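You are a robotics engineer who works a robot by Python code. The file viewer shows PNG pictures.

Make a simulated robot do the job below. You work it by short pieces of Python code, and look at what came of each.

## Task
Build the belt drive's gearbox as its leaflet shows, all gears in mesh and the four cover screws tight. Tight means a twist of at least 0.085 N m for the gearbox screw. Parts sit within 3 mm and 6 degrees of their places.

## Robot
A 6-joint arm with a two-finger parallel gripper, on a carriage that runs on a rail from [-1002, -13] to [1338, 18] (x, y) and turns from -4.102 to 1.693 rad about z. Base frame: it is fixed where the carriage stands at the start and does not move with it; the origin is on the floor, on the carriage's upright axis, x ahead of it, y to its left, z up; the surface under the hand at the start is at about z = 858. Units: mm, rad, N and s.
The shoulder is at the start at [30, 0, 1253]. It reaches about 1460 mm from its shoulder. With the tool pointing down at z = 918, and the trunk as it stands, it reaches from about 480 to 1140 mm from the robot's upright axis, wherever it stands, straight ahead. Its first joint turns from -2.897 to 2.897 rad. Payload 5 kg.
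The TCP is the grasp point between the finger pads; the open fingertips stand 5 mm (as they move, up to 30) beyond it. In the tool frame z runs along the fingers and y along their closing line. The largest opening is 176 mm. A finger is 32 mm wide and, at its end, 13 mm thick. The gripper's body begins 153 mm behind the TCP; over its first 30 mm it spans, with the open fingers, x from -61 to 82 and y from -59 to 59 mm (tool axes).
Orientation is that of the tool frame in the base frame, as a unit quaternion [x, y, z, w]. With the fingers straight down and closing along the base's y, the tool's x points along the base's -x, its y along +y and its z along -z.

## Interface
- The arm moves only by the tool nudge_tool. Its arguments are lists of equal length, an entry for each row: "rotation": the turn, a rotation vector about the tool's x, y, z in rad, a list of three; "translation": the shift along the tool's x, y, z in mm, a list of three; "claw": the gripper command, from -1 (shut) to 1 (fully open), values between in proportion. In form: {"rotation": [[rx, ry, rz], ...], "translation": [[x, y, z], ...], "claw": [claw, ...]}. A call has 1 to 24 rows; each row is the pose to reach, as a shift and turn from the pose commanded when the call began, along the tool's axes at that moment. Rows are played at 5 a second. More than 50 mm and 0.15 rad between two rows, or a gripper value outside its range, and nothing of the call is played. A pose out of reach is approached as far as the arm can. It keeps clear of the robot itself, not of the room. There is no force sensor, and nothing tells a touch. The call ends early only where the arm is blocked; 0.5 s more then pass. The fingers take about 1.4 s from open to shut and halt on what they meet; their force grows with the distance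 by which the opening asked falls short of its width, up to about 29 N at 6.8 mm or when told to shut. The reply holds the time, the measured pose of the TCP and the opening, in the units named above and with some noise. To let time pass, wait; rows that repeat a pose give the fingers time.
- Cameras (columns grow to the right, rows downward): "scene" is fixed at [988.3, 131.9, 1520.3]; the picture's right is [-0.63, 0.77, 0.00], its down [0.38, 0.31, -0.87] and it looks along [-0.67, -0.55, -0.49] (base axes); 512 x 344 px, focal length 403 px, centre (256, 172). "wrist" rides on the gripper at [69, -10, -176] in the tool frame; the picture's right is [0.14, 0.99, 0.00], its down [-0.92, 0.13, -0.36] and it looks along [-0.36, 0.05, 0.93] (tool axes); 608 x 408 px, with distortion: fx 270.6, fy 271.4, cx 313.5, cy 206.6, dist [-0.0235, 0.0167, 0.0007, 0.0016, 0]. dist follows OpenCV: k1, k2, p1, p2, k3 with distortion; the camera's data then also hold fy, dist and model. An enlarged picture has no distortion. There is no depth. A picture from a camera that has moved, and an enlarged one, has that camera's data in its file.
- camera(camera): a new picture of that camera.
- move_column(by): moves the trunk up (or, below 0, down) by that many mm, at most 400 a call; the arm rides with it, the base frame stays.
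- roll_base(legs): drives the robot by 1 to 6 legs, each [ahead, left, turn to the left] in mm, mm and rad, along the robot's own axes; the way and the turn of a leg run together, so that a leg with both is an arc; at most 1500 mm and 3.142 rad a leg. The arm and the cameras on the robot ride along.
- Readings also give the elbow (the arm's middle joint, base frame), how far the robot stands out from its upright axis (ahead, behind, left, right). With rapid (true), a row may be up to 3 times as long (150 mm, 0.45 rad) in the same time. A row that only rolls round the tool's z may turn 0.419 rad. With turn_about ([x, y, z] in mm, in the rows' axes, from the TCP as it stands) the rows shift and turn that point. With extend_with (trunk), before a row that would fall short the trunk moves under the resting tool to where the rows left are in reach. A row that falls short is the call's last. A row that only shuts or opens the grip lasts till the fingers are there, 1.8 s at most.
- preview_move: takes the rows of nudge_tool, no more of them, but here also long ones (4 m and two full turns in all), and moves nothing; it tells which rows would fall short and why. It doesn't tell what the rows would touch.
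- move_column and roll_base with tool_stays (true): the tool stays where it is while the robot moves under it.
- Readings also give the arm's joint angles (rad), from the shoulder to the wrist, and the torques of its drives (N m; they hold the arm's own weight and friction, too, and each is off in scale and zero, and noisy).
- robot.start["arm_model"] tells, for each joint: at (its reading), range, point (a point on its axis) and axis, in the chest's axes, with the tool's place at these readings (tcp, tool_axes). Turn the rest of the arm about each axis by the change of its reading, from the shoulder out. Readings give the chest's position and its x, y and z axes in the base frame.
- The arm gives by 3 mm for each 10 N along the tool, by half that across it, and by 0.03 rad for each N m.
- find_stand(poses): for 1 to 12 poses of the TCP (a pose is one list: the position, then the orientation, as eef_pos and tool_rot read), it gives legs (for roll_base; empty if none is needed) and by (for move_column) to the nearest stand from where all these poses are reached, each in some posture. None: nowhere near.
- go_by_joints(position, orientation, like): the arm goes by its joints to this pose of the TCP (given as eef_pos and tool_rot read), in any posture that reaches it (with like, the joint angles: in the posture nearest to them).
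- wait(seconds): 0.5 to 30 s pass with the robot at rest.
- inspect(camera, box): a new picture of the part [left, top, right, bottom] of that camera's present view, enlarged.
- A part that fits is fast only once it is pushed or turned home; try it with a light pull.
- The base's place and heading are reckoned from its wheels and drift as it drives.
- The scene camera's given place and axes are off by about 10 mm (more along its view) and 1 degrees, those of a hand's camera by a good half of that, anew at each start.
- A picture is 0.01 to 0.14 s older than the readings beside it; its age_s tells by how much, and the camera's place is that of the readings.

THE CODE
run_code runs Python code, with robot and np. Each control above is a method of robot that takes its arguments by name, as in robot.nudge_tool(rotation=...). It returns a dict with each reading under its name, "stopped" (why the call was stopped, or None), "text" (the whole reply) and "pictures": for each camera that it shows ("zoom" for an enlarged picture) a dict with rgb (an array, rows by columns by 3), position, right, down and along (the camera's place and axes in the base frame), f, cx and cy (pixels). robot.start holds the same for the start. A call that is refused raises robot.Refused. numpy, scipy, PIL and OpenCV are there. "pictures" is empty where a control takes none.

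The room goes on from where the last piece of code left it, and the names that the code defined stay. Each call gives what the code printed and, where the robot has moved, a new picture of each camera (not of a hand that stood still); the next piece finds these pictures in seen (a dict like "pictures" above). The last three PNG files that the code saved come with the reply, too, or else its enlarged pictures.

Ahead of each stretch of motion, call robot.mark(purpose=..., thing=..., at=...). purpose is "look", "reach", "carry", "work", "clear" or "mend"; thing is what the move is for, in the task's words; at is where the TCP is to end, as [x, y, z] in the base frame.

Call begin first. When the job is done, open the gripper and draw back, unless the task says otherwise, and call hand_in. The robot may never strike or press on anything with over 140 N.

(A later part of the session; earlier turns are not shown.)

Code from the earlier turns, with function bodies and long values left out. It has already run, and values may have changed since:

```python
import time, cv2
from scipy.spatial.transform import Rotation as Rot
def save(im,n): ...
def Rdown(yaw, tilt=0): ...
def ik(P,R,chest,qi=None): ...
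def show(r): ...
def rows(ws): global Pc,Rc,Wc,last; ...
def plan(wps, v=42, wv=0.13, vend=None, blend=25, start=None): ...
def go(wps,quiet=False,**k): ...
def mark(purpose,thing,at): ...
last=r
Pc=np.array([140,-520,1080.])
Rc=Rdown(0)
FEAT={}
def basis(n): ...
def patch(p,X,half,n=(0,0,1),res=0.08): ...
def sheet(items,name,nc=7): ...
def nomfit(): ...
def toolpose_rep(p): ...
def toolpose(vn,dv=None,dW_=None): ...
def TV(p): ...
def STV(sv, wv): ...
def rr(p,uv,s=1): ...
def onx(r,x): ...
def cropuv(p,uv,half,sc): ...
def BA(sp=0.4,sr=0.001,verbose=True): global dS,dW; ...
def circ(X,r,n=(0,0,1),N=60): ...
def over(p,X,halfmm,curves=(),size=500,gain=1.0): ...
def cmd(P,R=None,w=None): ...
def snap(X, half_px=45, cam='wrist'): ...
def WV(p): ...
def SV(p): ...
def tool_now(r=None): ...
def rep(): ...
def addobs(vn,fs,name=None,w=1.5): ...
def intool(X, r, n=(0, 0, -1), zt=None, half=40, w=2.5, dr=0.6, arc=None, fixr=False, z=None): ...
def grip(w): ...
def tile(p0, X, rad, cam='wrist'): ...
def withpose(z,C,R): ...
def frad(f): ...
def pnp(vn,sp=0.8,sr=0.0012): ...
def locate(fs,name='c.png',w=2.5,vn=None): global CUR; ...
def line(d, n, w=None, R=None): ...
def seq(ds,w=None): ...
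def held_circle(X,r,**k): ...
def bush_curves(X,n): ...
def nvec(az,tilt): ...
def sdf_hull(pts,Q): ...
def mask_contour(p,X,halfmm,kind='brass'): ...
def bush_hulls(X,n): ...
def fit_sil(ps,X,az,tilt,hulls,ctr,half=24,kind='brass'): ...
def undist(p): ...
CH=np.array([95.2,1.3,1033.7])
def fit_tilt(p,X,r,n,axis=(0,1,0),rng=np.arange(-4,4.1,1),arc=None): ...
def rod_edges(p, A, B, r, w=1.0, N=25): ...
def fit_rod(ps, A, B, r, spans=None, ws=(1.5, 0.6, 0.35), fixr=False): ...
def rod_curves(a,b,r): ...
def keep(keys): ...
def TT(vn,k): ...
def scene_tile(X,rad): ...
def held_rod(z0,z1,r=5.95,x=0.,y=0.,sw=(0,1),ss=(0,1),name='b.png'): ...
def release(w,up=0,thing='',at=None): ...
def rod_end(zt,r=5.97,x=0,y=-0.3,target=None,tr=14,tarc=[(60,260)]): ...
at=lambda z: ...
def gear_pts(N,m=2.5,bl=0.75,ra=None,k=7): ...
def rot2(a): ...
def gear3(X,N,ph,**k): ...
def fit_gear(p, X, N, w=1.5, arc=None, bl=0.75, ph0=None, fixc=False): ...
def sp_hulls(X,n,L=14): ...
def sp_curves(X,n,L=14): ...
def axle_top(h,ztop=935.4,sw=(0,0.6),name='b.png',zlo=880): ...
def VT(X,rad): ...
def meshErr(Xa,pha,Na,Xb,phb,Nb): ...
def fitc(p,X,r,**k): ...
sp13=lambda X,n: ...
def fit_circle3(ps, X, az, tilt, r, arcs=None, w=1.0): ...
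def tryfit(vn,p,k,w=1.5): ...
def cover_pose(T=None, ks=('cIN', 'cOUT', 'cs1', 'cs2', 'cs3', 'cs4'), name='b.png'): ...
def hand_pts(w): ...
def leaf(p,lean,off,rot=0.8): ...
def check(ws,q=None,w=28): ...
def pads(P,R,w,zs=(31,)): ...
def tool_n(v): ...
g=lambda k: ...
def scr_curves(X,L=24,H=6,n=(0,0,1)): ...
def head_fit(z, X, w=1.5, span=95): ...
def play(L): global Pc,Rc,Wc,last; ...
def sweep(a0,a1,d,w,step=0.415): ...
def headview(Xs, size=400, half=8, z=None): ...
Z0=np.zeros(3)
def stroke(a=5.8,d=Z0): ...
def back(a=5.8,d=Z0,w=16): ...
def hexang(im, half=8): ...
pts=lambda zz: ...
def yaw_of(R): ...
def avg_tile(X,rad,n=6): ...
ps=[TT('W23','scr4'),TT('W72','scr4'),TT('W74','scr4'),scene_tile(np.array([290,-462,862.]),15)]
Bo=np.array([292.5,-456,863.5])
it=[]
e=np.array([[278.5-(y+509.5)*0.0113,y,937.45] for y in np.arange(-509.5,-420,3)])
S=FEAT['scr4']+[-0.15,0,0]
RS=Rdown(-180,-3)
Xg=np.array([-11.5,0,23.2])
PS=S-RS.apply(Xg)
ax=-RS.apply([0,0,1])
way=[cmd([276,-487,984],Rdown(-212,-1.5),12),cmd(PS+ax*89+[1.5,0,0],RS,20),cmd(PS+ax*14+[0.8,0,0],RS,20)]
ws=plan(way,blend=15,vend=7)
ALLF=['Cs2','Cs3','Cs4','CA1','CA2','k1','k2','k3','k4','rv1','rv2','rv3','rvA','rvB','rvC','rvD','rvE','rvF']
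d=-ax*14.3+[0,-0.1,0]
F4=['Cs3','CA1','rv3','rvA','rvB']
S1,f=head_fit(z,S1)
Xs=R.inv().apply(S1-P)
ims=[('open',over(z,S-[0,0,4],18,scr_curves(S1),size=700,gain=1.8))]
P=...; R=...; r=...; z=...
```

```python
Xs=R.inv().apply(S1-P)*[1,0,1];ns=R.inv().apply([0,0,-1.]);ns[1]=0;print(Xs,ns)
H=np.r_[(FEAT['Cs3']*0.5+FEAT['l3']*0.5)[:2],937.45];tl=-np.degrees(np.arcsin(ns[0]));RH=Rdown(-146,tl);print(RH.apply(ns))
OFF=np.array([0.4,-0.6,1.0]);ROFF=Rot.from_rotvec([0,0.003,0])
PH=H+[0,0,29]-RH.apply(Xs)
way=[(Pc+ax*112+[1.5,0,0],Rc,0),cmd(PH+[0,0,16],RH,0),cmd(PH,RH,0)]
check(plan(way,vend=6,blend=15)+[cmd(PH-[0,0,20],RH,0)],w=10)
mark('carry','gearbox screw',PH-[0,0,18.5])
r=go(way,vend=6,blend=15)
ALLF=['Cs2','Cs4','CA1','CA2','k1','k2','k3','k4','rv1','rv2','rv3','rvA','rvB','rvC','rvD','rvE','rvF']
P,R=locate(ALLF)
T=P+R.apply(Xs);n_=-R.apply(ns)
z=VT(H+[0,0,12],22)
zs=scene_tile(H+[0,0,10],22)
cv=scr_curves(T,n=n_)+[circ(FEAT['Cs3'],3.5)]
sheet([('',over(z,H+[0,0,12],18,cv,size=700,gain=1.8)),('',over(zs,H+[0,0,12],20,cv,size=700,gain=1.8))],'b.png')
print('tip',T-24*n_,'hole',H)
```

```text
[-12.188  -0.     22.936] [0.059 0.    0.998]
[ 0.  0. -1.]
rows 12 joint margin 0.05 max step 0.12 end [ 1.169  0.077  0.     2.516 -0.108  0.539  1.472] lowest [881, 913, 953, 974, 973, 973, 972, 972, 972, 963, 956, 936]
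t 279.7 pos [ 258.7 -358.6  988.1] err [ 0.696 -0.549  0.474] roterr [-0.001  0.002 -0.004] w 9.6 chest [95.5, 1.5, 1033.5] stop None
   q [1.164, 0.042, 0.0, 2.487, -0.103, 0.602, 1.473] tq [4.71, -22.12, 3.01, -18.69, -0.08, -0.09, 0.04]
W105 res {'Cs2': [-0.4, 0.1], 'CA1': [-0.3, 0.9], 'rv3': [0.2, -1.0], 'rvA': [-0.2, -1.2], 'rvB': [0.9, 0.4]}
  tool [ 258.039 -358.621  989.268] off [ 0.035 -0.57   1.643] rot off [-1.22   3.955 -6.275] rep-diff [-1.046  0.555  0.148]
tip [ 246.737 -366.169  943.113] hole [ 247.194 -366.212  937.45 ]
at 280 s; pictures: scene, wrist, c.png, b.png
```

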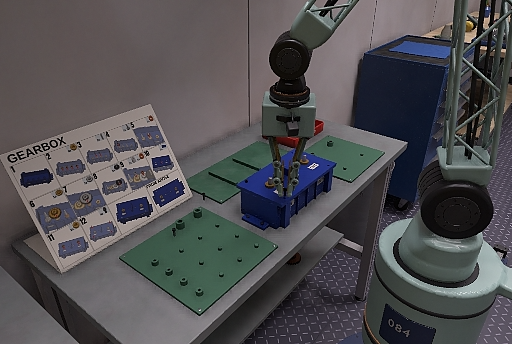

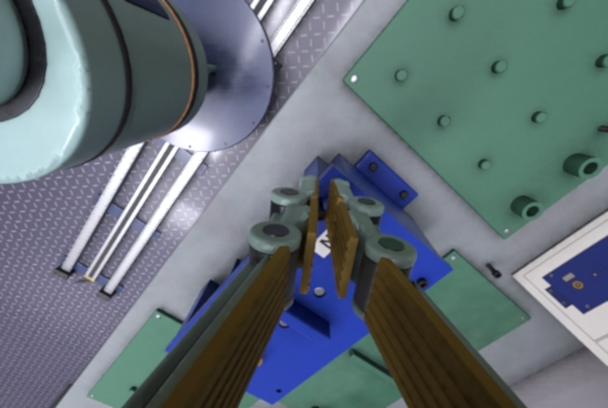

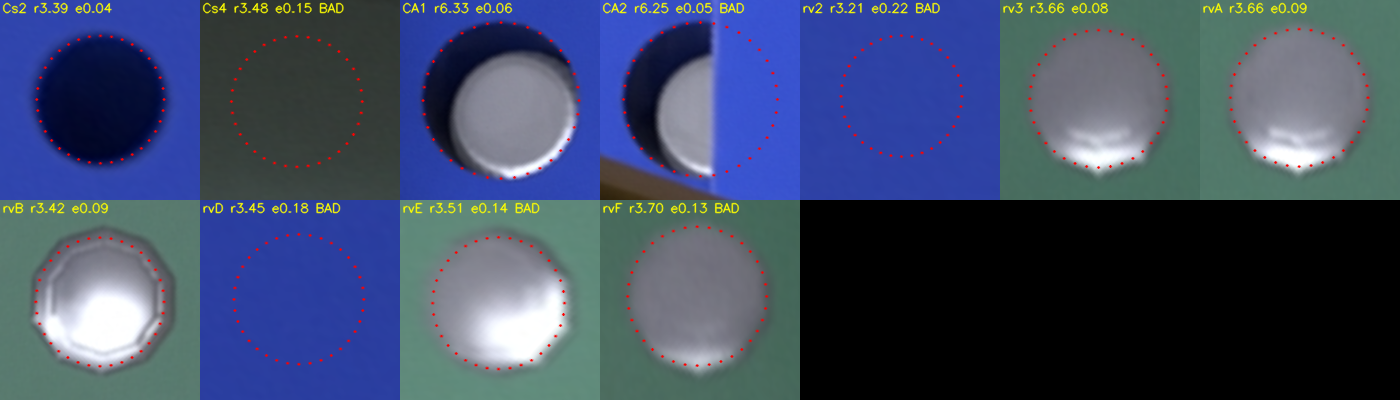

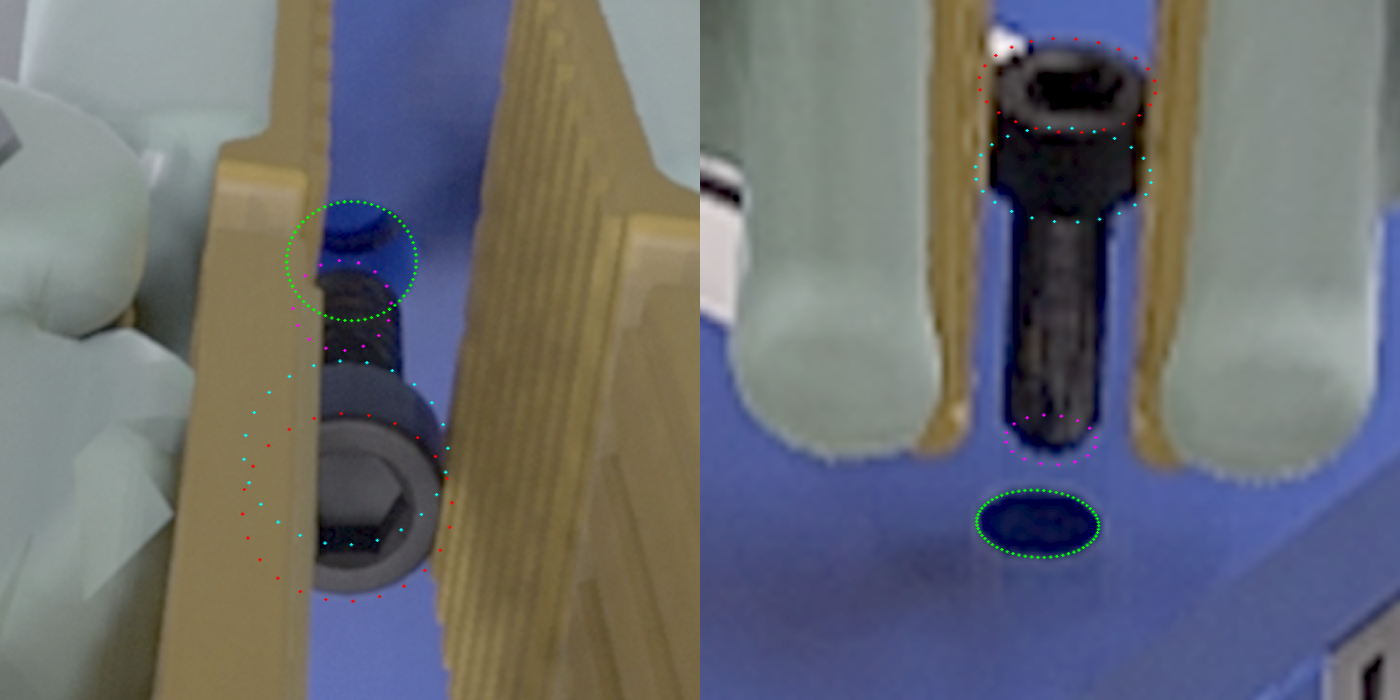

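```python
def insert(F,d,tipz):
    global P,R
    d=np.array(d,float);dz=tipz-924.06
    r=rows(seq([d*0.8+[0,0,-1.5],d+[0,0,-4],d+[0,0,-6.5],d+[0,0,-9]]));show(r)
    P,R=locate(F,name=None);tip=P+R.apply(Xs+24*ns);print('tip',tip)
    if (P-Pc)[2]<2.6 and tip[2]<936:
        dz=tip[2]-924.06+0.3;r=rows(seq([[0,0,-dz*f] for f in(0.3,0.6,0.85,1)]));show(r)
        P,R=locate(F,name=None);tip=P+R.apply(Xs+24*ns);print('tip',tip)
    return tip
F3=['Cs2','CA1','rv3','rvA','rvB']
tip=insert(F3,[0.2,-0.2,0],943.1)
T=P+R.apply(Xs);n_=-R.apply(ns);z=VT(T,22);zs=scene_tile(H+[0,0,10],22)
cv=scr_curves(T,n=n_)+[circ(FEAT['Cs3'],3.5)]
sheet([('',over(z,T,18,cv,size=700,gain=1.8)),('',over(zs,H+[0,0,8],20,cv,size=700,gain=1.8))],'b.png')
```

```text
t 280.9 pos [ 259.5 -358.7  978.6] err [ 1.296 -0.449 -0.026] roterr [0.002 0.003 0.006] w 9.6 chest [95.5, 1.3, 1033.5] stop None
   q [1.162, 0.061, 0.0, 2.498, -0.106, 0.576, 1.468] tq [5.56, -23.18, 2.41, -17.96, 0.09, -0.25, 0.3]
W106 res {'Cs2': [-0.5, 0.1], 'CA1': [-0.6, 0.6], 'rv3': [-0.1, -0.7], 'rvA': [0.1, -1.1], 'rvB': [1.8, 0.5]}
  tool [ 258.724 -359.339  979.072] off [ 0.521 -1.088  0.446] rot off [0.735 4.075 1.697] rep-diff [-0.457  0.117 -0.076]
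tip [ 247.477 -366.886  932.903]
t 281.9 pos [ 259.3 -359.   969.3] err [ 1.096 -0.749 -0.183] roterr [-0.001  0.004  0.001] w 9.6 chest [95.4, 1.2, 1033.4] stop None
   q [1.162, 0.073, 0.0, 2.512, -0.112, 0.548, 1.477] tq [4.61, -23.71, 2.68, -20.39, 0.42, -1.11, -0.05]
W107 res {'CA1': [-0.6, 0.6], 'rv3': [-0.3, -0.4], 'rvA': [0.1, -0.8], 'rvB': [1.0, 0.2]}
  tool [ 258.625 -358.293  970.218] off [ 0.421 -0.042  0.736] rot off [0.705 3.077 0.791] rep-diff [-1.31   0.199  0.088]
tip [ 247.418 -365.83   924.039]
at 282 s; pictures: scene, wrist, b.png
```

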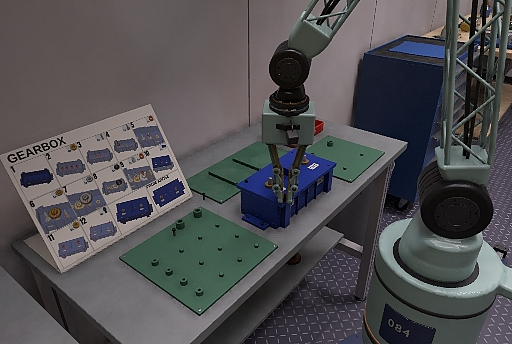

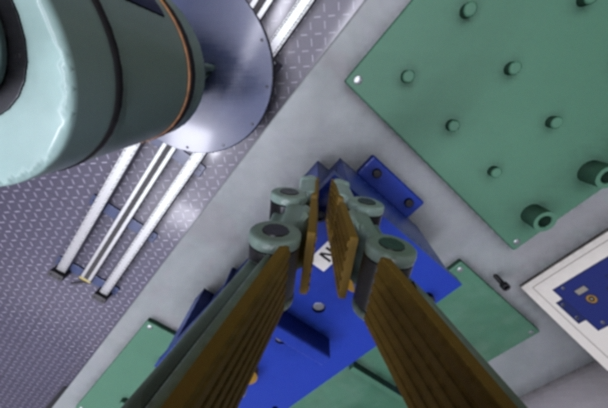

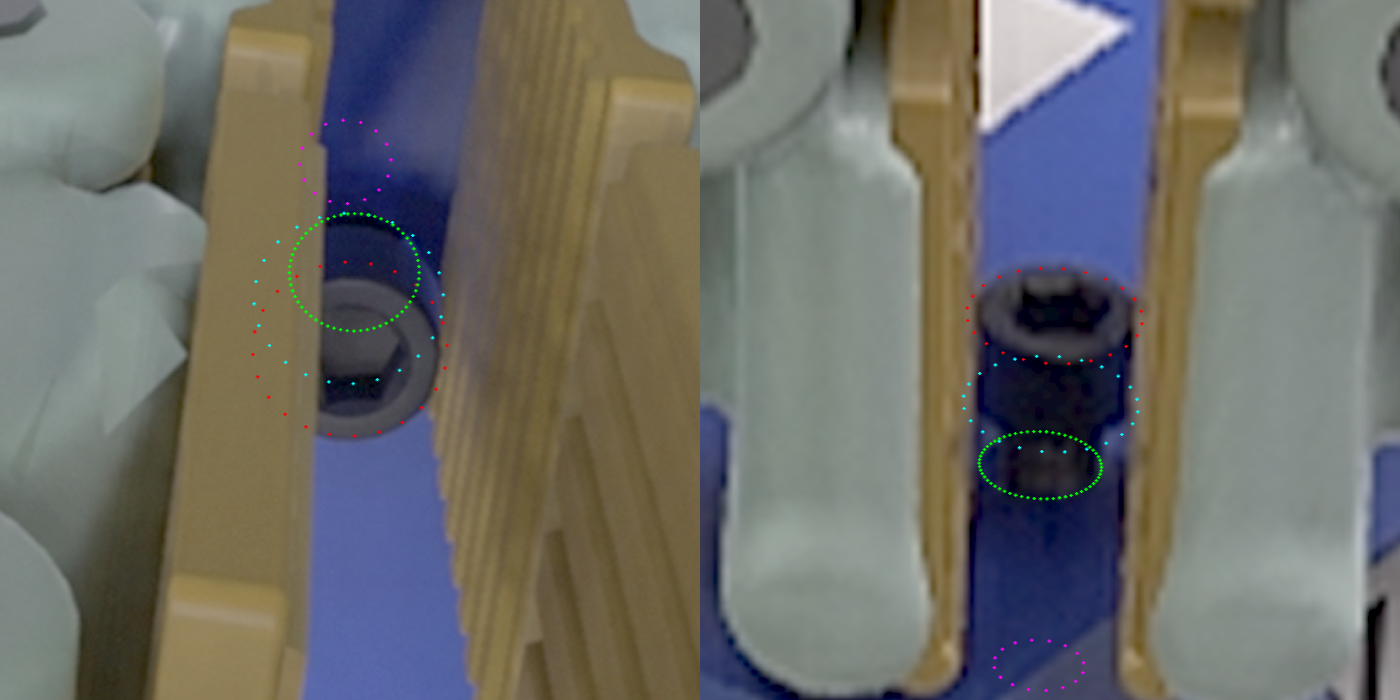

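```python
L3=FEAT['l3'];ROFF=Rot.identity()
Pt=np.r_[L3[:2],969.8]-[0.45,-0.6,0.9];R1=Rdown(-146+7,tl*0.4);R2=Rdown(-146+14,0)
mark('work','gearbox screw',np.r_[L3[:2],968.3])
P1=np.r_[L3[:2],948.0]-R1.apply(Xs*[0.4,0,0.97])-[0.45,-0.6,0.9]
r=rows([(Pc.copy(),Rc,18),(P1,R1,18),(Pt,R2,18)])
a=2.95+last['joint angles'][6];print(last['joint angles'])
q,_=ik(Pt,R2,CH,np.array(last['joint angles']));a=2.94+q[6]
r=play(sweep(0,-a,Z0,18));show(r)
ALLF=['Cs2','Cs4','CA1','CA2','k1','k2','k3','k4','rv1','rv2','rv3','rvA','rvB','rvC','rvD','rvE','rvF']
P,R=locate(ALLF)
Tt=np.r_[L3[:2],948.05];z=VT(Tt,12);T1,f=head_fit(z,Tt);Xs=R.inv().apply(T1-P);print('head',T1,f['rms'],'in tool',Xs)
HV=[('open',headview(Xs,z=z))];sheet(HV,'b.png')
print(robot.preview_move(rotation=[[0,0,float(t)] for t in np.linspace(0,5.88,16)[1:]],translation=[[0,0,0]]*15,claw=[-1]*15)['text'])
```

```text
[1.253, 0.086, 0.0, 2.494, 0.01, 0.564, 1.037]
t 286.5 pos [ 248.5 -365.3  970.2] err [1.757 0.01  1.3  ] roterr [-0.001  0.001  0.003] w 17.8 chest [95.4, 1.4, 1033.5] stop None
   q [1.246, 0.082, 0.0, 2.498, 0.002, 0.564, -2.941] tq [5.2, -23.67, 2.9, -17.7, 0.14, -0.06, 0.1]
W108 res {'Cs4': [-0.0, 0.2], 'CA1': [0.5, -0.2], 'CA2': [-0.4, 0.0]}
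  tool [ 247.433 -365.663  970.225] off [ 0.69  -0.353  1.325] rot off [ 0.594 -0.499  0.891] rep-diff [ 0.169 -0.326  0.494]
head [ 247.154 -365.932  948.05 ] 0.06885570786917526 in tool [ 0.245  0.322 22.175]
every row is in reach
at 286 s; pictures: scene, wrist, c.png, b.png
```

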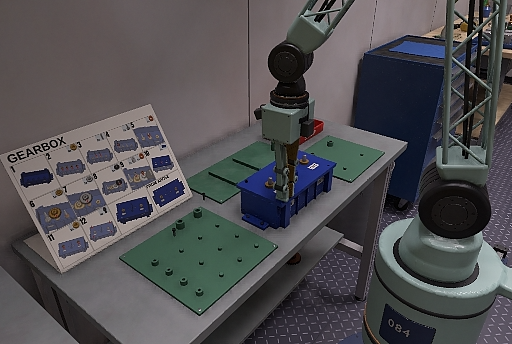

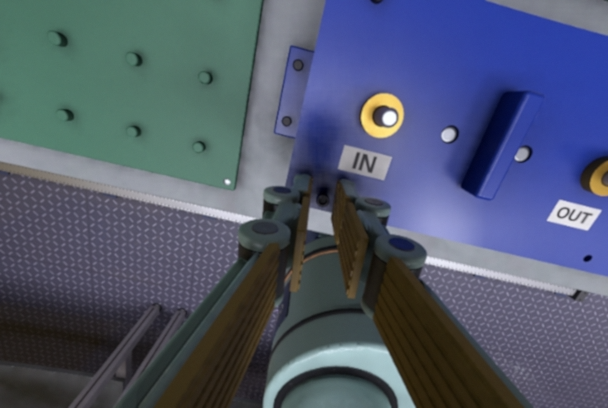

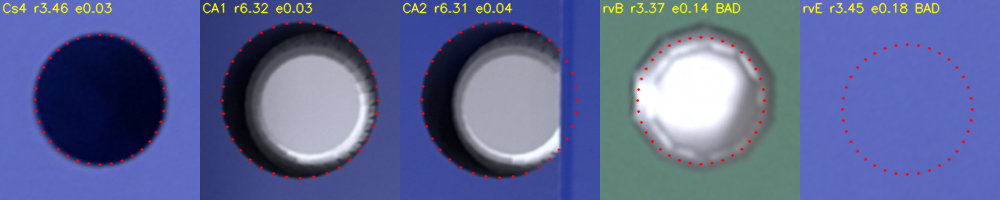

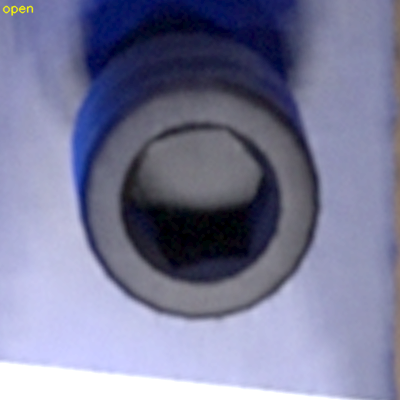

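```python
z0=P[2]
r=stroke(5.87,[0,0,-1.8]);show(r)
P,R=locate(ALLF,name=None);print('sank',z0-P[2]);HV.append(('s1',headview(Xs*[1,0,1])))
r=back(5.87,[0,0,0.1],w=16);show(r)
FO=['Cs4','CA1','CA2','rvB',('bB',[(0,359)])]
P,R=locate(FO,name=None)
Tt=np.r_[L3[:2],947.0];z=VT(Tt,12);T1,f=head_fit(z,Tt);Xs=R.inv().apply(T1-P);print('head',T1,f['rms'],'in tool',Xs)
HV.append(('open',headview(Xs,z=z)));sheet(HV,'b.png')
```

```text
t 291.5 pos [ 247.7 -366.   969.1] err [ 0.957 -0.69   2.   ] roterr [ 0.009  0.011 -0.001] w 9.4 chest [95.4, 1.3, 1033.5] stop None
   q [1.241, 0.089, 0.0, 2.492, -0.012, 0.571, 2.95] tq [4.39, -23.82, 2.63, -17.77, 0.21, -1.37, 0.28]
W109 res {'Cs4': [0.1, -0.1], 'CA1': [-0.2, 0.3], 'rvB': [0.1, -0.4]}
  tool [ 247.13  -365.993  968.982] off [ 0.387 -0.683  1.882] rot off [ 9.062 11.448 -2.854] rep-diff [-0.888  1.104  0.998]
sank 1.2430440369753342
t 296.5 pos [ 248.3 -366.   968. ] err [ 1.557 -0.69   0.8  ] roterr [-0.001  0.001  0.002] w 15.6 chest [95.4, 1.4, 1033.5] stop None
   q [1.244, 0.086, 0.0, 2.499, -0.005, 0.555, -2.932] tq [5.83, -24.8, 3.17, -17.26, 0.12, -0.14, -0.02]
W110 res {'Cs4': [-0.1, 0.2], 'CA1': [0.3, -0.1], 'CA2': [-0.1, -0.1], 'rvB': [-0.1, 0.2], 'bB': [0.2, -0.2]}
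  tool [ 247.509 -366.329  968.043] off [ 0.766 -1.018  0.843] rot off [-1.68   1.989  0.878] rep-diff [ 0.444  0.774 -0.718]
head [ 247.092 -365.892  947.   ] 0.06488238646198521 in tool [-0.514  0.316 21.043]
at 297 s; pictures: scene, wrist, b.png
```

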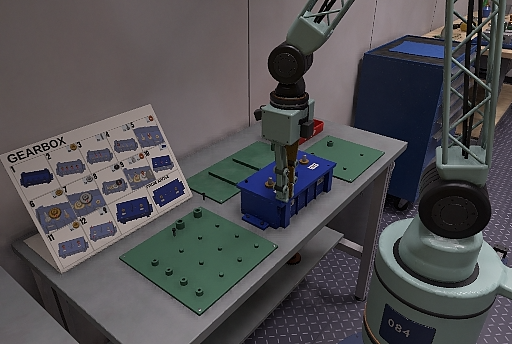

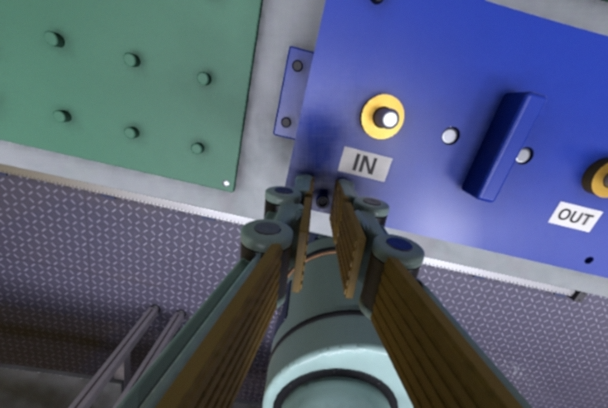

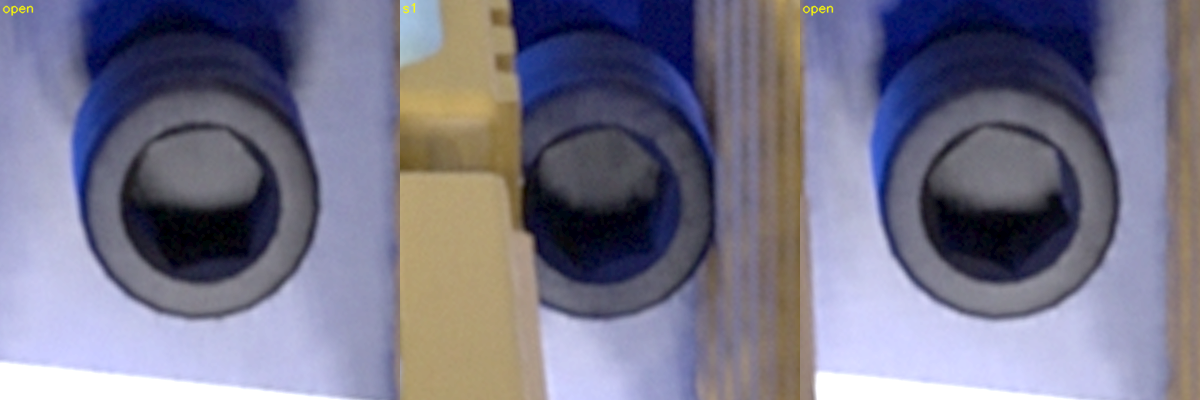

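```python
def head_height(L,F,zguess):
    global P,R,Xs
    P,R=locate(F,name=None);Tt=np.r_[L[:2],zguess];z=VT(Tt,12);T1,f=head_fit(z,Tt)
    C=z['position'];u=(T1-C);t=((L[:2]-C[:2])@u[:2])/(u[:2]@u[:2]);T2=C+u*t;Xs=R.inv().apply(T2-P)
    print('  HEAD',T2,'rms',round(f['rms'],3),'in tool',Xs);HV.append(('z %.1f'%T2[2],headview(Xs,z=z)));return T2
def spin(L,F,n,zg,d0=Z0,a=5.87):
    for i in range(n):
        r=stroke(a,d0 if i==0 else Z0);print('stroke: w',r['grip_width'],'j7',r['joint angles'][6],'tq',r['joint torques']);zg-=0.93
        if r['stopped'] or i==n-1: break
        r=back(a,Z0,w=16)
        T2=head_height(L,F,zg)
        if r['stopped'] or abs(T2[2]-zg)>0.9 or np.hypot(*Xs[:2])>1.4 or not 967.6<P[2]<969.6: print('pause');break
    return r
HV=[]
r=spin(L3,FO,4,947.0,[0,0.2,0.5])
P,R=locate(ALLF,name=None);HV.append(('end',headview(np.array([0,0,24.5]))));sheet(HV,'b.png',nc=4)
```

```text
stroke: w 9.7 j7 2.927 tq [2.76, -24.17, 2.66, -15.87, -0.91, 0.85, 0.67]
W111 res {'Cs4': [0.1, -0.1], 'CA1': [0.4, -0.1], 'CA2': [-0.5, 0.1], 'rvB': [-0.3, 0.1], 'bB': [0.5, -0.1]}
  tool [ 247.178 -365.496  969.147] off [ 0.436 -0.386  1.447] rot off [-1.105  3.537  8.199] rep-diff [ 0.196  0.898 -0.545]
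  HEAD [ 247.179 -365.915  946.215] rms 0.065 in tool [ 0.401 -0.031 22.933]
stroke: w 9.6 j7 2.941 tq [5.48, -28.13, 2.71, -18.83, -0.11, 0.62, 0.03]
W112 res {'Cs4': [0.1, -0.1], 'CA1': [0.2, 0.0], 'CA2': [-0.3, 0.2], 'rvB': [-0.2, -0.3], 'bB': [0.2, -0.0]}
  tool [ 247.196 -366.572  968.862] off [ 0.453 -1.462  1.162] rot off [ 1.117  2.143 -0.869] rep-diff [-0.412  1.378  0.114]
  HEAD [ 247.126 -365.934  945.2  ] rms 0.068 in tool [-0.609 -0.053 23.664]
stroke: w 8.1 j7 2.915 tq [6.65, -23.31, 3.16, -16.19, -1.32, 0.76, 0.15]
W113 res {'Cs4': [0.1, 0.1], 'CA1': [-0.0, -0.0], 'CA2': [-0.1, -0.1], 'rvB': [0.0, 0.0], 'bB': [0.1, -0.1]}
  tool [ 247.02  -365.845  968.689] off [ 0.277 -0.735  0.989] rot off [-1.466  0.646  4.334] rep-diff [-0.091  1.627 -0.178]
  HEAD [ 247.113 -365.939  944.305] rms 0.065 in tool [ 0.071 -0.102 24.384]
stroke: w 8.9 j7 2.915 tq [2.58, -24.25, 2.84, -19.89, -1.65, -1.52, 0.94]
W114 res {'Cs4': [0.3, 0.4], 'CA1': [-0.6, -0.3], 'rvB': [0.3, -0.0]}
  tool [ 246.676 -365.822  968.49 ] off [-0.067 -0.712  0.79 ] rot off [ 8.447 -0.116 -3.149] rep-diff [-0.11  -0.151  0.267]
at 333 s; pictures: scene, wrist, b.png
```

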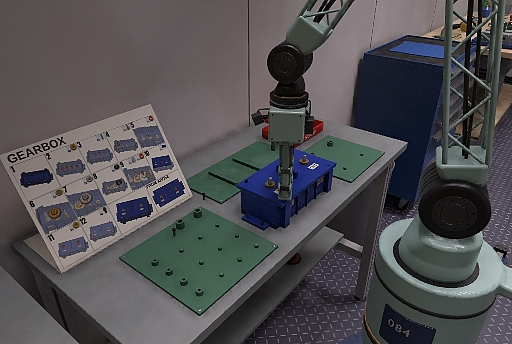

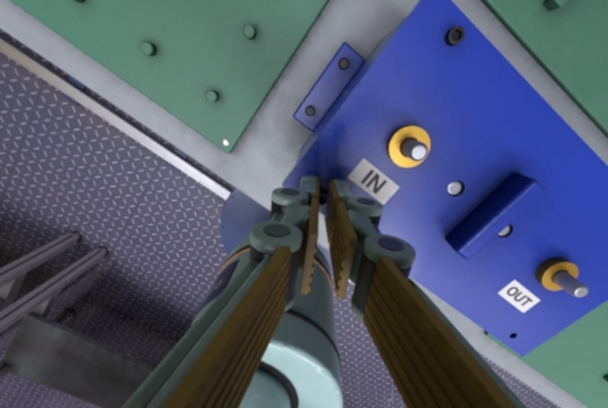

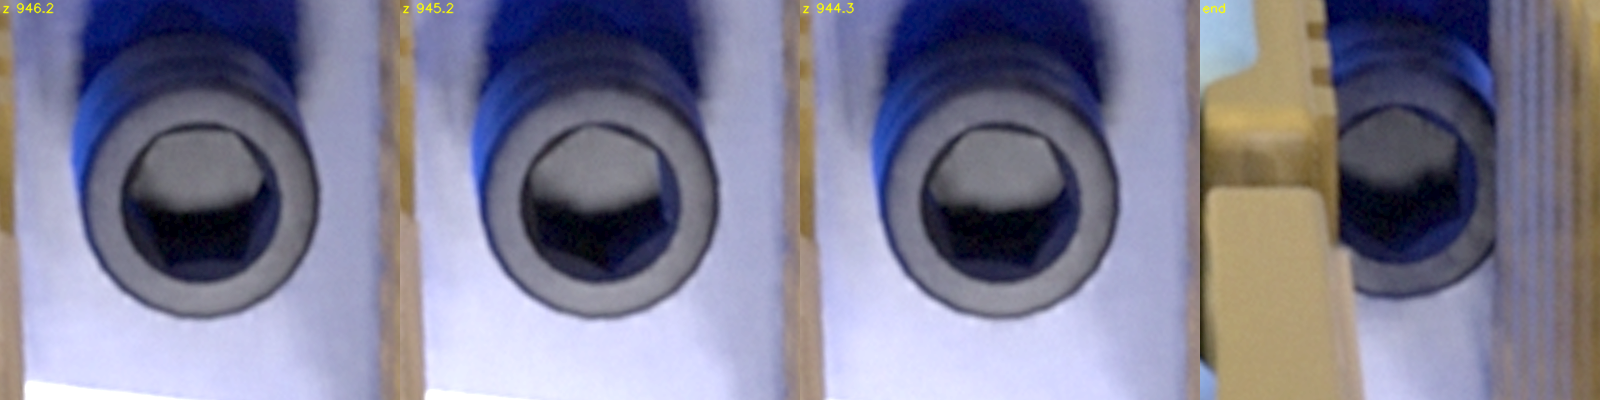

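```python
S=FEAT['scr3'];y0=yaw_of(Rc)-360;print(y0);RS=Rdown(-112,0);OFF=np.array([0.3,-0.3,0.8])
mark('clear','gearbox screw',Pc+[0,0,30]);r=rows([(Pc.copy(),Rc,18)])
way=[(Pc+[3,-2,32],Rdown(y0+10,0),20),cmd([460,-541,975],Rdown(-122,0),21),cmd([S[0],S[1],945],RS,21),cmd([S[0],S[1],917],RS,21)]
ws=plan(way,blend=25,vend=7,wv=0.145);check(ws,w=21)
mark('reach','gearbox screw',[S[0],S[1],902.3])
r=go(way,blend=25,vend=7,wv=0.145)
PLF=['k1','k2','k3','k4','rv3','rvA','rvB','rvF','rvC']
P,R=locate(PLF)
z=VT(S-[0,0,8],22);S1,f=head_fit(z,S);print('screw',S1,f['rms'],'in tool',R.inv().apply(S1-P))
zs=avg_tile(np.r_[L3[:2],941],12,4);cv=[circ(np.r_[L3[:2],943.1],4.8),circ(np.r_[L3[:2],937.45],4.8)]
zs1=avg_tile(np.r_[249.05,-497.75,941],12,4);cv1=[circ(np.r_[249.05,-497.75,943.1],4.8),circ(np.r_[249.05,-497.75,937.45],4.8)]
sheet([('third',over(z,S-[0,0,5],20,scr_curves(S1),size=480,gain=1.5)),('second',over(zs,np.r_[L3[:2],941],10,cv,size=480,gain=2)),('first',over(zs1,np.r_[249.05,-497.75,941],10,cv1,size=480,gain=2))],'b.png')
```

```text
-239.5257579296179
rows 19 joint margin 0.082 max step 0.13 end [ 1.008  0.465  0.     2.019 -0.     0.657  0.947] lowest [950, 966, 967, 965, 963, 961, 959, 957, 955, 953, 951, 949, 947, 945, 940, 925, 908, 893, 885]
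t 337.7 pos [ 476.3 -553.2  916.5] err [ 1.93  -0.848  0.3  ] roterr [-0.004  0.002  0.001] w 20.0 chest [95.4, 1.4, 1033.5] stop None
   q [1.002, 0.464, 0.0, 2.014, -0.005, 0.66, 0.956] tq [5.12, -50.34, 2.75, -19.91, -0.1, -0.08, 0.07]
W115 res {'k1': [0.2, -0.1], 'k2': [0.0, 1.0], 'rv3': [-0.3, -0.2], 'rvA': [0.0, 0.3], 'rvC': [0.1, -0.3]}
  tool [ 476.124 -553.027  917.445] off [ 1.754 -0.675  1.245] rot off [-2.761  1.94  -1.194] rep-diff [ 0.223  0.039 -0.957]
screw [ 474.755 -552.613  880.015] 0.06436457226841934 in tool [-0.008 -1.396 37.431]
at 338 s; pictures: scene, wrist, c.png, b.png
```

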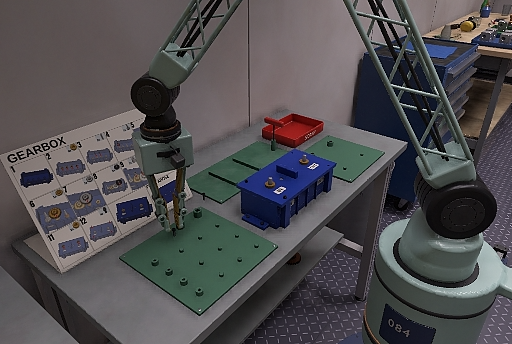

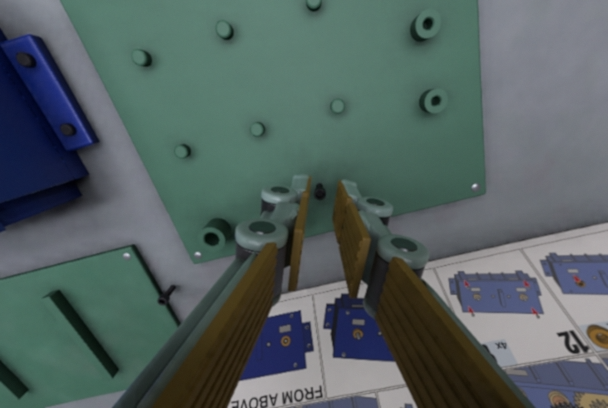

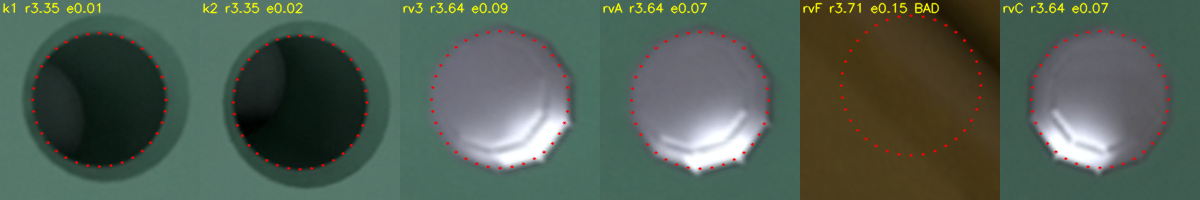

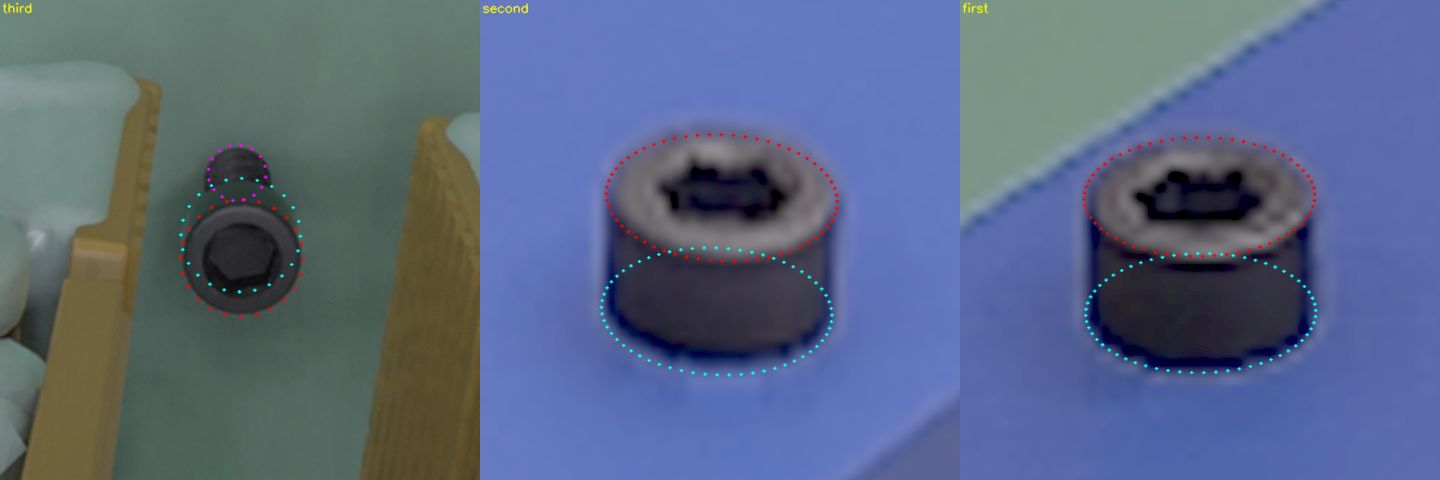

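```python
def pick(S1,F,gain=0.55):
    global P,R,Xs,ns
    d=np.r_[(S1-P)[:2]*gain,S1[2]+22.2-P[2]+(P-Pc)[2]-0.8];print(d)
    r=rows(seq([d*[0.7,0.7,0.3],d*[1,1,0.7],d*[1,1,0.92],d],w=16));show(r)
    P,R=locate(F,name=None);z=VT(S1-[0,0,4],20);S1,f=head_fit(z,S1);Xs=R.inv().apply(S1-P);print('screw',S1,'in tool',Xs)
    ims=[('open',over(z,S1-[0,0,4],18,scr_curves(S1),size=700,gain=1.8))]
    if abs(Xs[1])<0.9 and abs(Xs[0])<0.8 and 21<Xs[2]<23.3 and f['rms']<0.15:
        r=grip(0);P,R=locate(F,name=None);z=VT(S1-[0,0,4],20)
        ims.append(('shut',over(z,S1-[0,0,4],18,scr_curves(S1),size=700,gain=1.8)))
        Xs=R.inv().apply(S1-P);ns=R.inv().apply([0,0,-1.]);print(Xs,ns)
    sheet(ims,'b.png');return S1
S1=pick(S1,['k1','k2','rv3','rvA','rvC'])
```

```text
[ -0.753   0.228 -14.785]
t 338.7 pos [ 474.6 -552.   900.6] err [ 0.983  0.124 -0.815] roterr [-0.002  0.003  0.001] w 16.0 chest [95.3, 1.5, 1033.5] stop None
   q [1.004, 0.482, 0.0, 2.028, -0.007, 0.63, 0.955] tq [4.73, -49.3, 2.88, -19.17, 0.13, -0.31, -0.01]
W116 res {'k1': [0.0, -0.1], 'k2': [-0.2, 0.5], 'rv3': [0.2, 0.1], 'rvA': [-0.4, -0.3], 'rvC': [0.2, -0.0]}
  tool [ 474.012 -552.409  902.331] off [ 0.395 -0.285  0.916] rot off [-2.948  3.597 -1.433] rep-diff [-0.342  0.426  0.723]
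screw [ 474.898 -552.546  880.015] in tool [ 0.297  0.922 22.313]
at 339 s; pictures: scene, wrist, b.png
```

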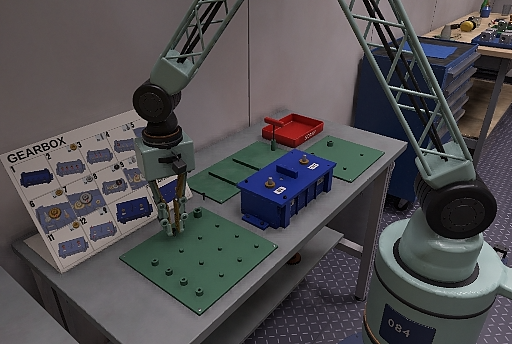

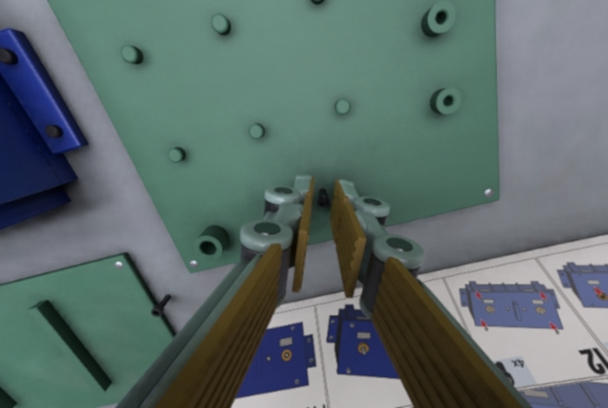

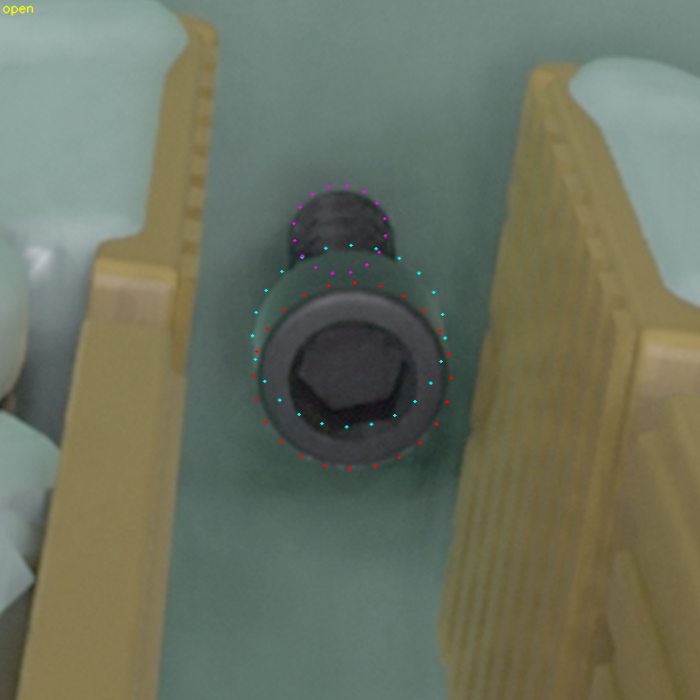

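```python
r=grip(0);F=['k1','k2','rv3','rvA','rvC'];P,R=locate(F,name=None);z=VT(S1-[0,0,4],20)
Xs=R.inv().apply(S1-P)*[1,0,1];ns=R.inv().apply([0,0,-1.]);print(Xs,ns)
im0=over(z,S1-[0,0,4],18,scr_curves(S1),size=480,gain=1.8)
L4=FEAT['l4'];H=np.r_[(FEAT['Cs4']*0.5+L4*0.5)[:2],937.45];RH=Rdown(62,0);OFF=np.array([-0.2,-0.5,1.0])
PH=H+[0,0,29]-RH.apply(Xs)
way=[(Pc+[0,0,45],Rdown(-102,0),0),cmd([350,-505,1028],Rdown(-50,0),0),cmd([60,-385,1028],Rdown(48,0),0),cmd(PH+[0,0,16],RH,0),cmd(PH,RH,0)]
ws=plan(way,vend=6,blend=25,wv=0.145);mm=check(ws+[cmd(PH-[0,0,21],RH,0)],w=10)
for P_,R_,_ in ws: print((P_+R_.apply(Xs+24*ns)).round(0),end='')
if r['grip_width']>8 and mm>0.04:
    mark('carry','gearbox screw',PH-[0,0,18.5])
    r=go(way,vend=6,blend=25,wv=0.145)
    ALLF=['Cs2','CA1','CA2','rv1','rv2','rv3','rvA','rvB','rvC','rvD','rvE','rvF','hold',('bA',[(0,359)]),('bB',[(0,359)])]
    P,R=locate(ALLF)
    T=P+R.apply(Xs);n_=-R.apply(ns);z=VT(H+[0,0,12],22);zs=scene_tile(H+[0,0,10],22)
    cv=scr_curves(T,n=n_)+[circ(FEAT['Cs4'],3.5)]
    sheet([('gripped',cv2.resize(im0,(500,500))),('',over(z,H+[0,0,12],16,cv,size=500,gain=1.8)),('',over(zs,H+[0,0,12],18,cv,size=500,gain=1.8))],'b.png')
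    print('tip',T-24*n_,'hole',H)
```

```text
grip 9.5 t 339.5
W117 res {'k1': [0.4, 0.1], 'k2': [0.4, 0.3], 'rv3': [-0.2, 0.1], 'rvA': [0.2, -0.2], 'rvC': [-0.2, -0.1]}
  tool [ 474.327 -552.771  901.633] off [ 0.709 -0.647  0.218] rot off [-5.266  3.233 -1.539] rep-diff [-0.877 -0.633  0.625]
[ 0.555  0.    21.615] [0.006 0.001 1.   ]
rows 26 joint margin 0.059 max step 0.2 end [ 1.854  0.086  0.     2.506 -0.     0.549 -2.936] lowest [888, 914, 929, 941, 954, 966, 978, 991, 996, 996, 996, 996, 996, 996, 996, 996, 996, 996, 996, 996, 991, 982, 974, 963, 956, 935]
[ 474. -551.  874.][ 470. -550.  899.][ 453. -544.  914.][ 434. -536.  927.][ 415. -529.  939.][ 396. -522.  951.][ 377. -514.  964.][ 358. -507.  976.][ 336. -498.  981.][ 312. -488.  981.][ 288. -479.  981.][ 264. -469.  981.][ 241. -459.  981.][ 217. -450.  981.][ 193. -440.  981.][ 169. -430.  981.][ 146. -420.  981.][ 122. -411.  981.][  98. -401.  981.][  75. -391.  981.][  52. -382.  977.][  34. -375.  967.][  21. -370.  959.][  17. -369.  948.][  17. -369.  941.]t 345.6 pos [  18.5 -368.7  989.1] err [ 0.778 -0.627  2.035] roterr [-0.005  0.004 -0.003] w 9.5 chest [95.4, 1.4, 1033.5] stop None
   q [1.848, 0.047, 0.0, 2.478, -0.002, 0.613, -2.927] tq [5.3, -21.03, 2.04, -17.84, 0.16, -0.13, -0.01]
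W118 res {'Cs2': [0.2, 0.3], 'CA1': [-0.1, -0.1], 'CA2': [-0.5, 0.3], 'rvE': [0.2, -0.2], 'bA': [0.4, -1.4], 'bB': [0.1, -0.3]}
  tool [  17.952 -369.174  989.381] off [ 0.23  -1.1    2.316] rot off [-2.526  0.728 -4.492] rep-diff [ 0.245  1.685 -0.742]
tip [  17.565 -369.895  943.768] hole [  17.262 -369.063  937.45 ]
at 346 s; pictures: scene, wrist, c.png, b.png
```

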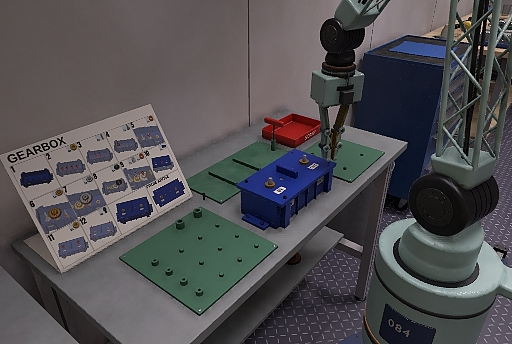

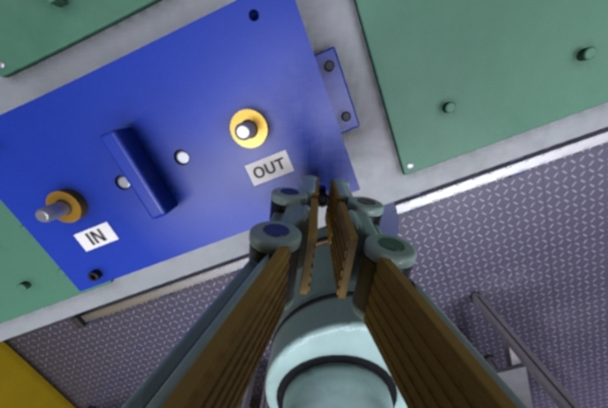

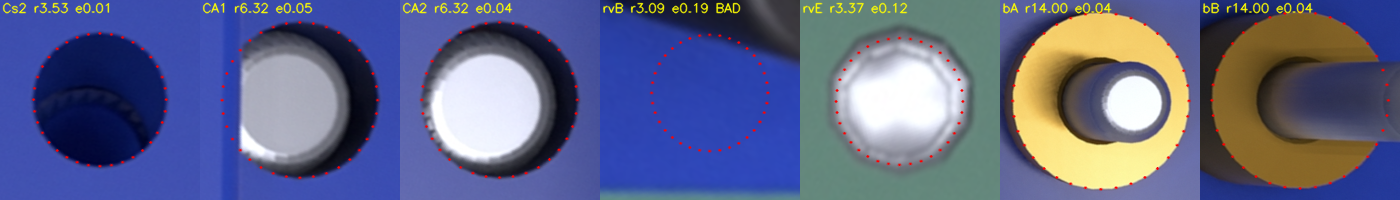

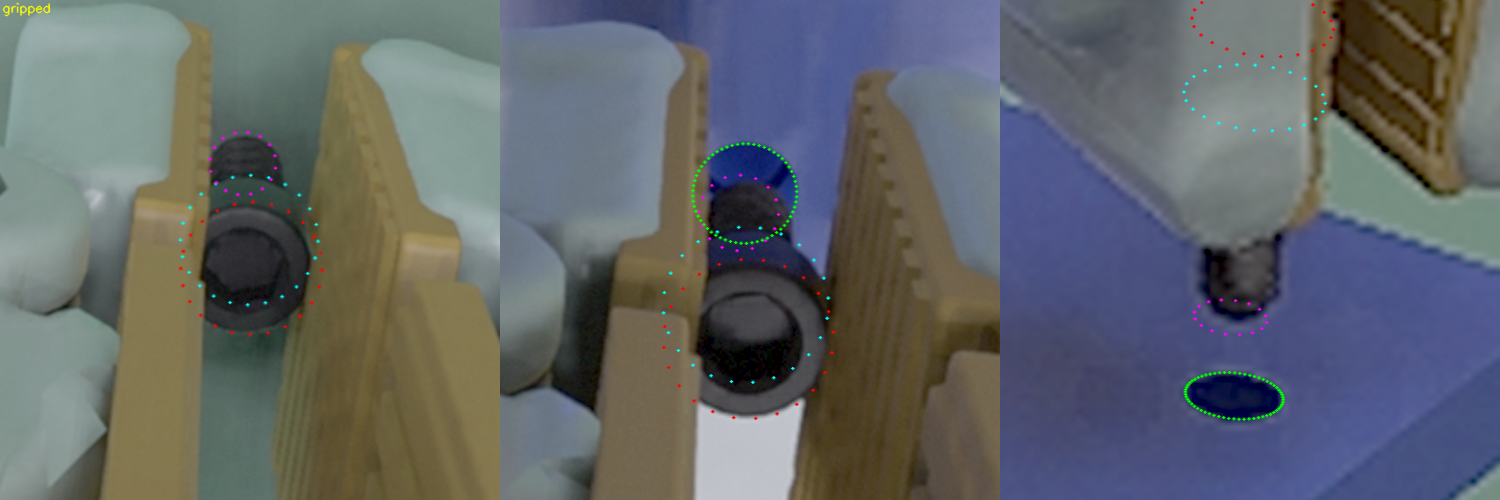

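```python
F4=['Cs2','CA1','CA2','rvE',('bA',[(0,359)]),('bB',[(0,359)])]
tip=insert(F4,[0.0,0.2,0],943.8)
T=P+R.apply(Xs);n_=-R.apply(ns);z=VT(T,22)
save(over(z,T,16,scr_curves(T,n=n_),size=700,gain=1.8),'b.png')
print(robot.preview_move(rotation=[[0,0,float(t)] for t in np.linspace(0,5.87,16)[1:]],translation=[[0,0,0]]*15,claw=[-1]*15)['text'])
```

```text
t 346.7 pos [  16.9 -369.   979.8] err [-0.822 -1.127  1.735] roterr [-0.004  0.002 -0.003] w 9.5 chest [95.4, 1.3, 1033.5] stop None
   q [1.852, 0.063, 0.0, 2.489, 0.0, 0.586, -2.932] tq [4.27, -24.37, 2.96, -18.02, 0.04, -0.04, 0.05]
W119 res {'Cs2': [0.0, -0.0], 'CA2': [-0.2, 0.3], 'rvE': [-0.0, 0.1], 'bA': [0.6, -1.5], 'bB': [0.1, 0.1]}
  tool [  16.953 -368.837  979.97 ] off [-0.769 -0.964  1.905] rot off [-1.158 -0.154 -4.648] rep-diff [ 0.527  0.097 -0.451]
tip [  16.607 -369.496  934.357]
t 347.8 pos [  16.6 -368.9  969.9] err [-1.122 -1.027  2.432] roterr [-0.001  0.002 -0.003] w 9.5 chest [95.3, 1.4, 1033.5] stop None
   q [1.85, 0.08, 0.0, 2.503, 0.0, 0.555, -2.932] tq [4.83, -23.57, 2.42, -17.09, 0.07, 0.31, 0.27]
W120 res {'CA2': [-0.3, 0.5], 'rvE': [0.0, 0.2], 'bA': [0.4, -1.3], 'bB': [0.3, -0.7]}
  tool [  17.245 -368.918  968.996] off [-0.477 -1.044  1.528] rot off [-0.58  -0.779 -3.267] rep-diff [0.347 0.301 0.085]
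tip [  16.928 -369.551  923.382]
every row is in reach
at 348 s; pictures: scene, wrist, b.png
```

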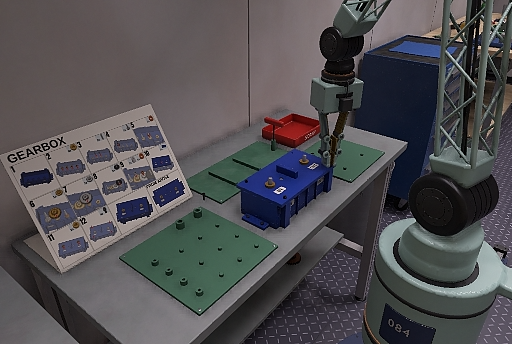

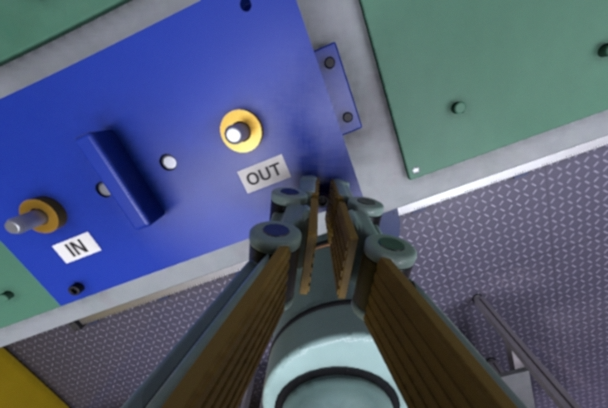

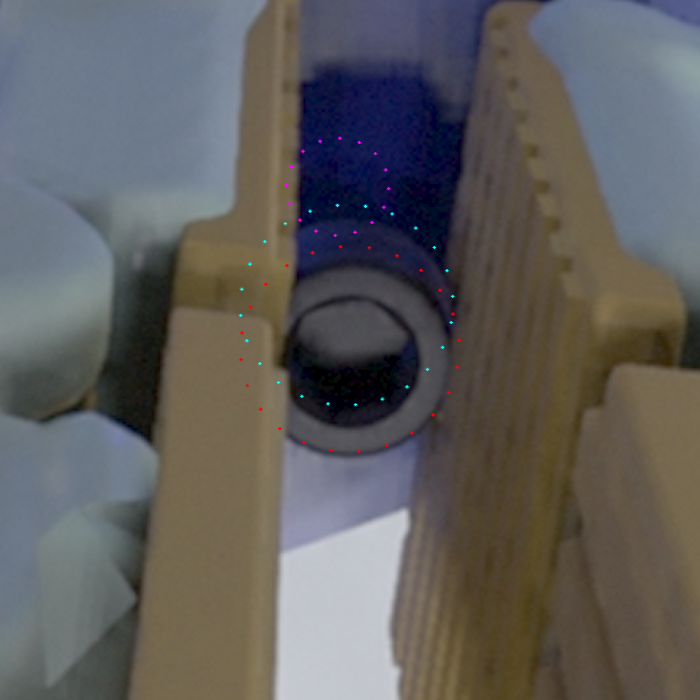

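```python
mark('work','gearbox screw',np.r_[L4[:2],968.3]);HV=[]
d=np.array([0,0,-0.9]);z0=P[2]
r=play([(0.12,d,0)]+sweep(0.12,5.87,d,0));show(r)
r=back(5.87,[0,0,0.9],w=16);show(r)
T2=head_height(L4,F4,947.0);sheet(HV,'b.png')
```

```text
t 352.2 pos [  18.8 -368.4  968.3] err [ 1.078 -0.527  1.732] roterr [-0.003  0.009  0.001] w 9.5 chest [95.3, 1.2, 1033.4] stop None
   q [1.845, 0.082, 0.0, 2.508, -0.012, 0.546, 2.953] tq [5.0, -25.37, 2.83, -15.87, 1.24, 0.48, -0.68]
t 357.1 pos [  18.6 -369.2  968.4] err [ 0.878 -1.327  0.932] roterr [0.001 0.003 0.007] w 16.2 chest [95.4, 1.4, 1033.5] stop None
   q [1.847, 0.082, 0.0, 2.503, -0.003, 0.555, -2.934] tq [4.7, -24.01, 2.69, -17.57, 0.08, -0.22, 0.12]
W121 res {'CA2': [-0.1, 0.6], 'rvE': [-0.0, -0.0], 'bA': [0.8, -1.6], 'bB': [-0.1, -0.3]}
  tool [  18.195 -368.887  968.268] off [ 0.473 -1.013  0.799] rot off [0.049 0.856 6.144] rep-diff [ 0.756 -0.075 -0.996]
  HEAD [  17.221 -369.019  946.596] rms 0.066 in tool [ 0.562  0.785 21.672]
at 357 s; pictures: scene, wrist, b.png
```

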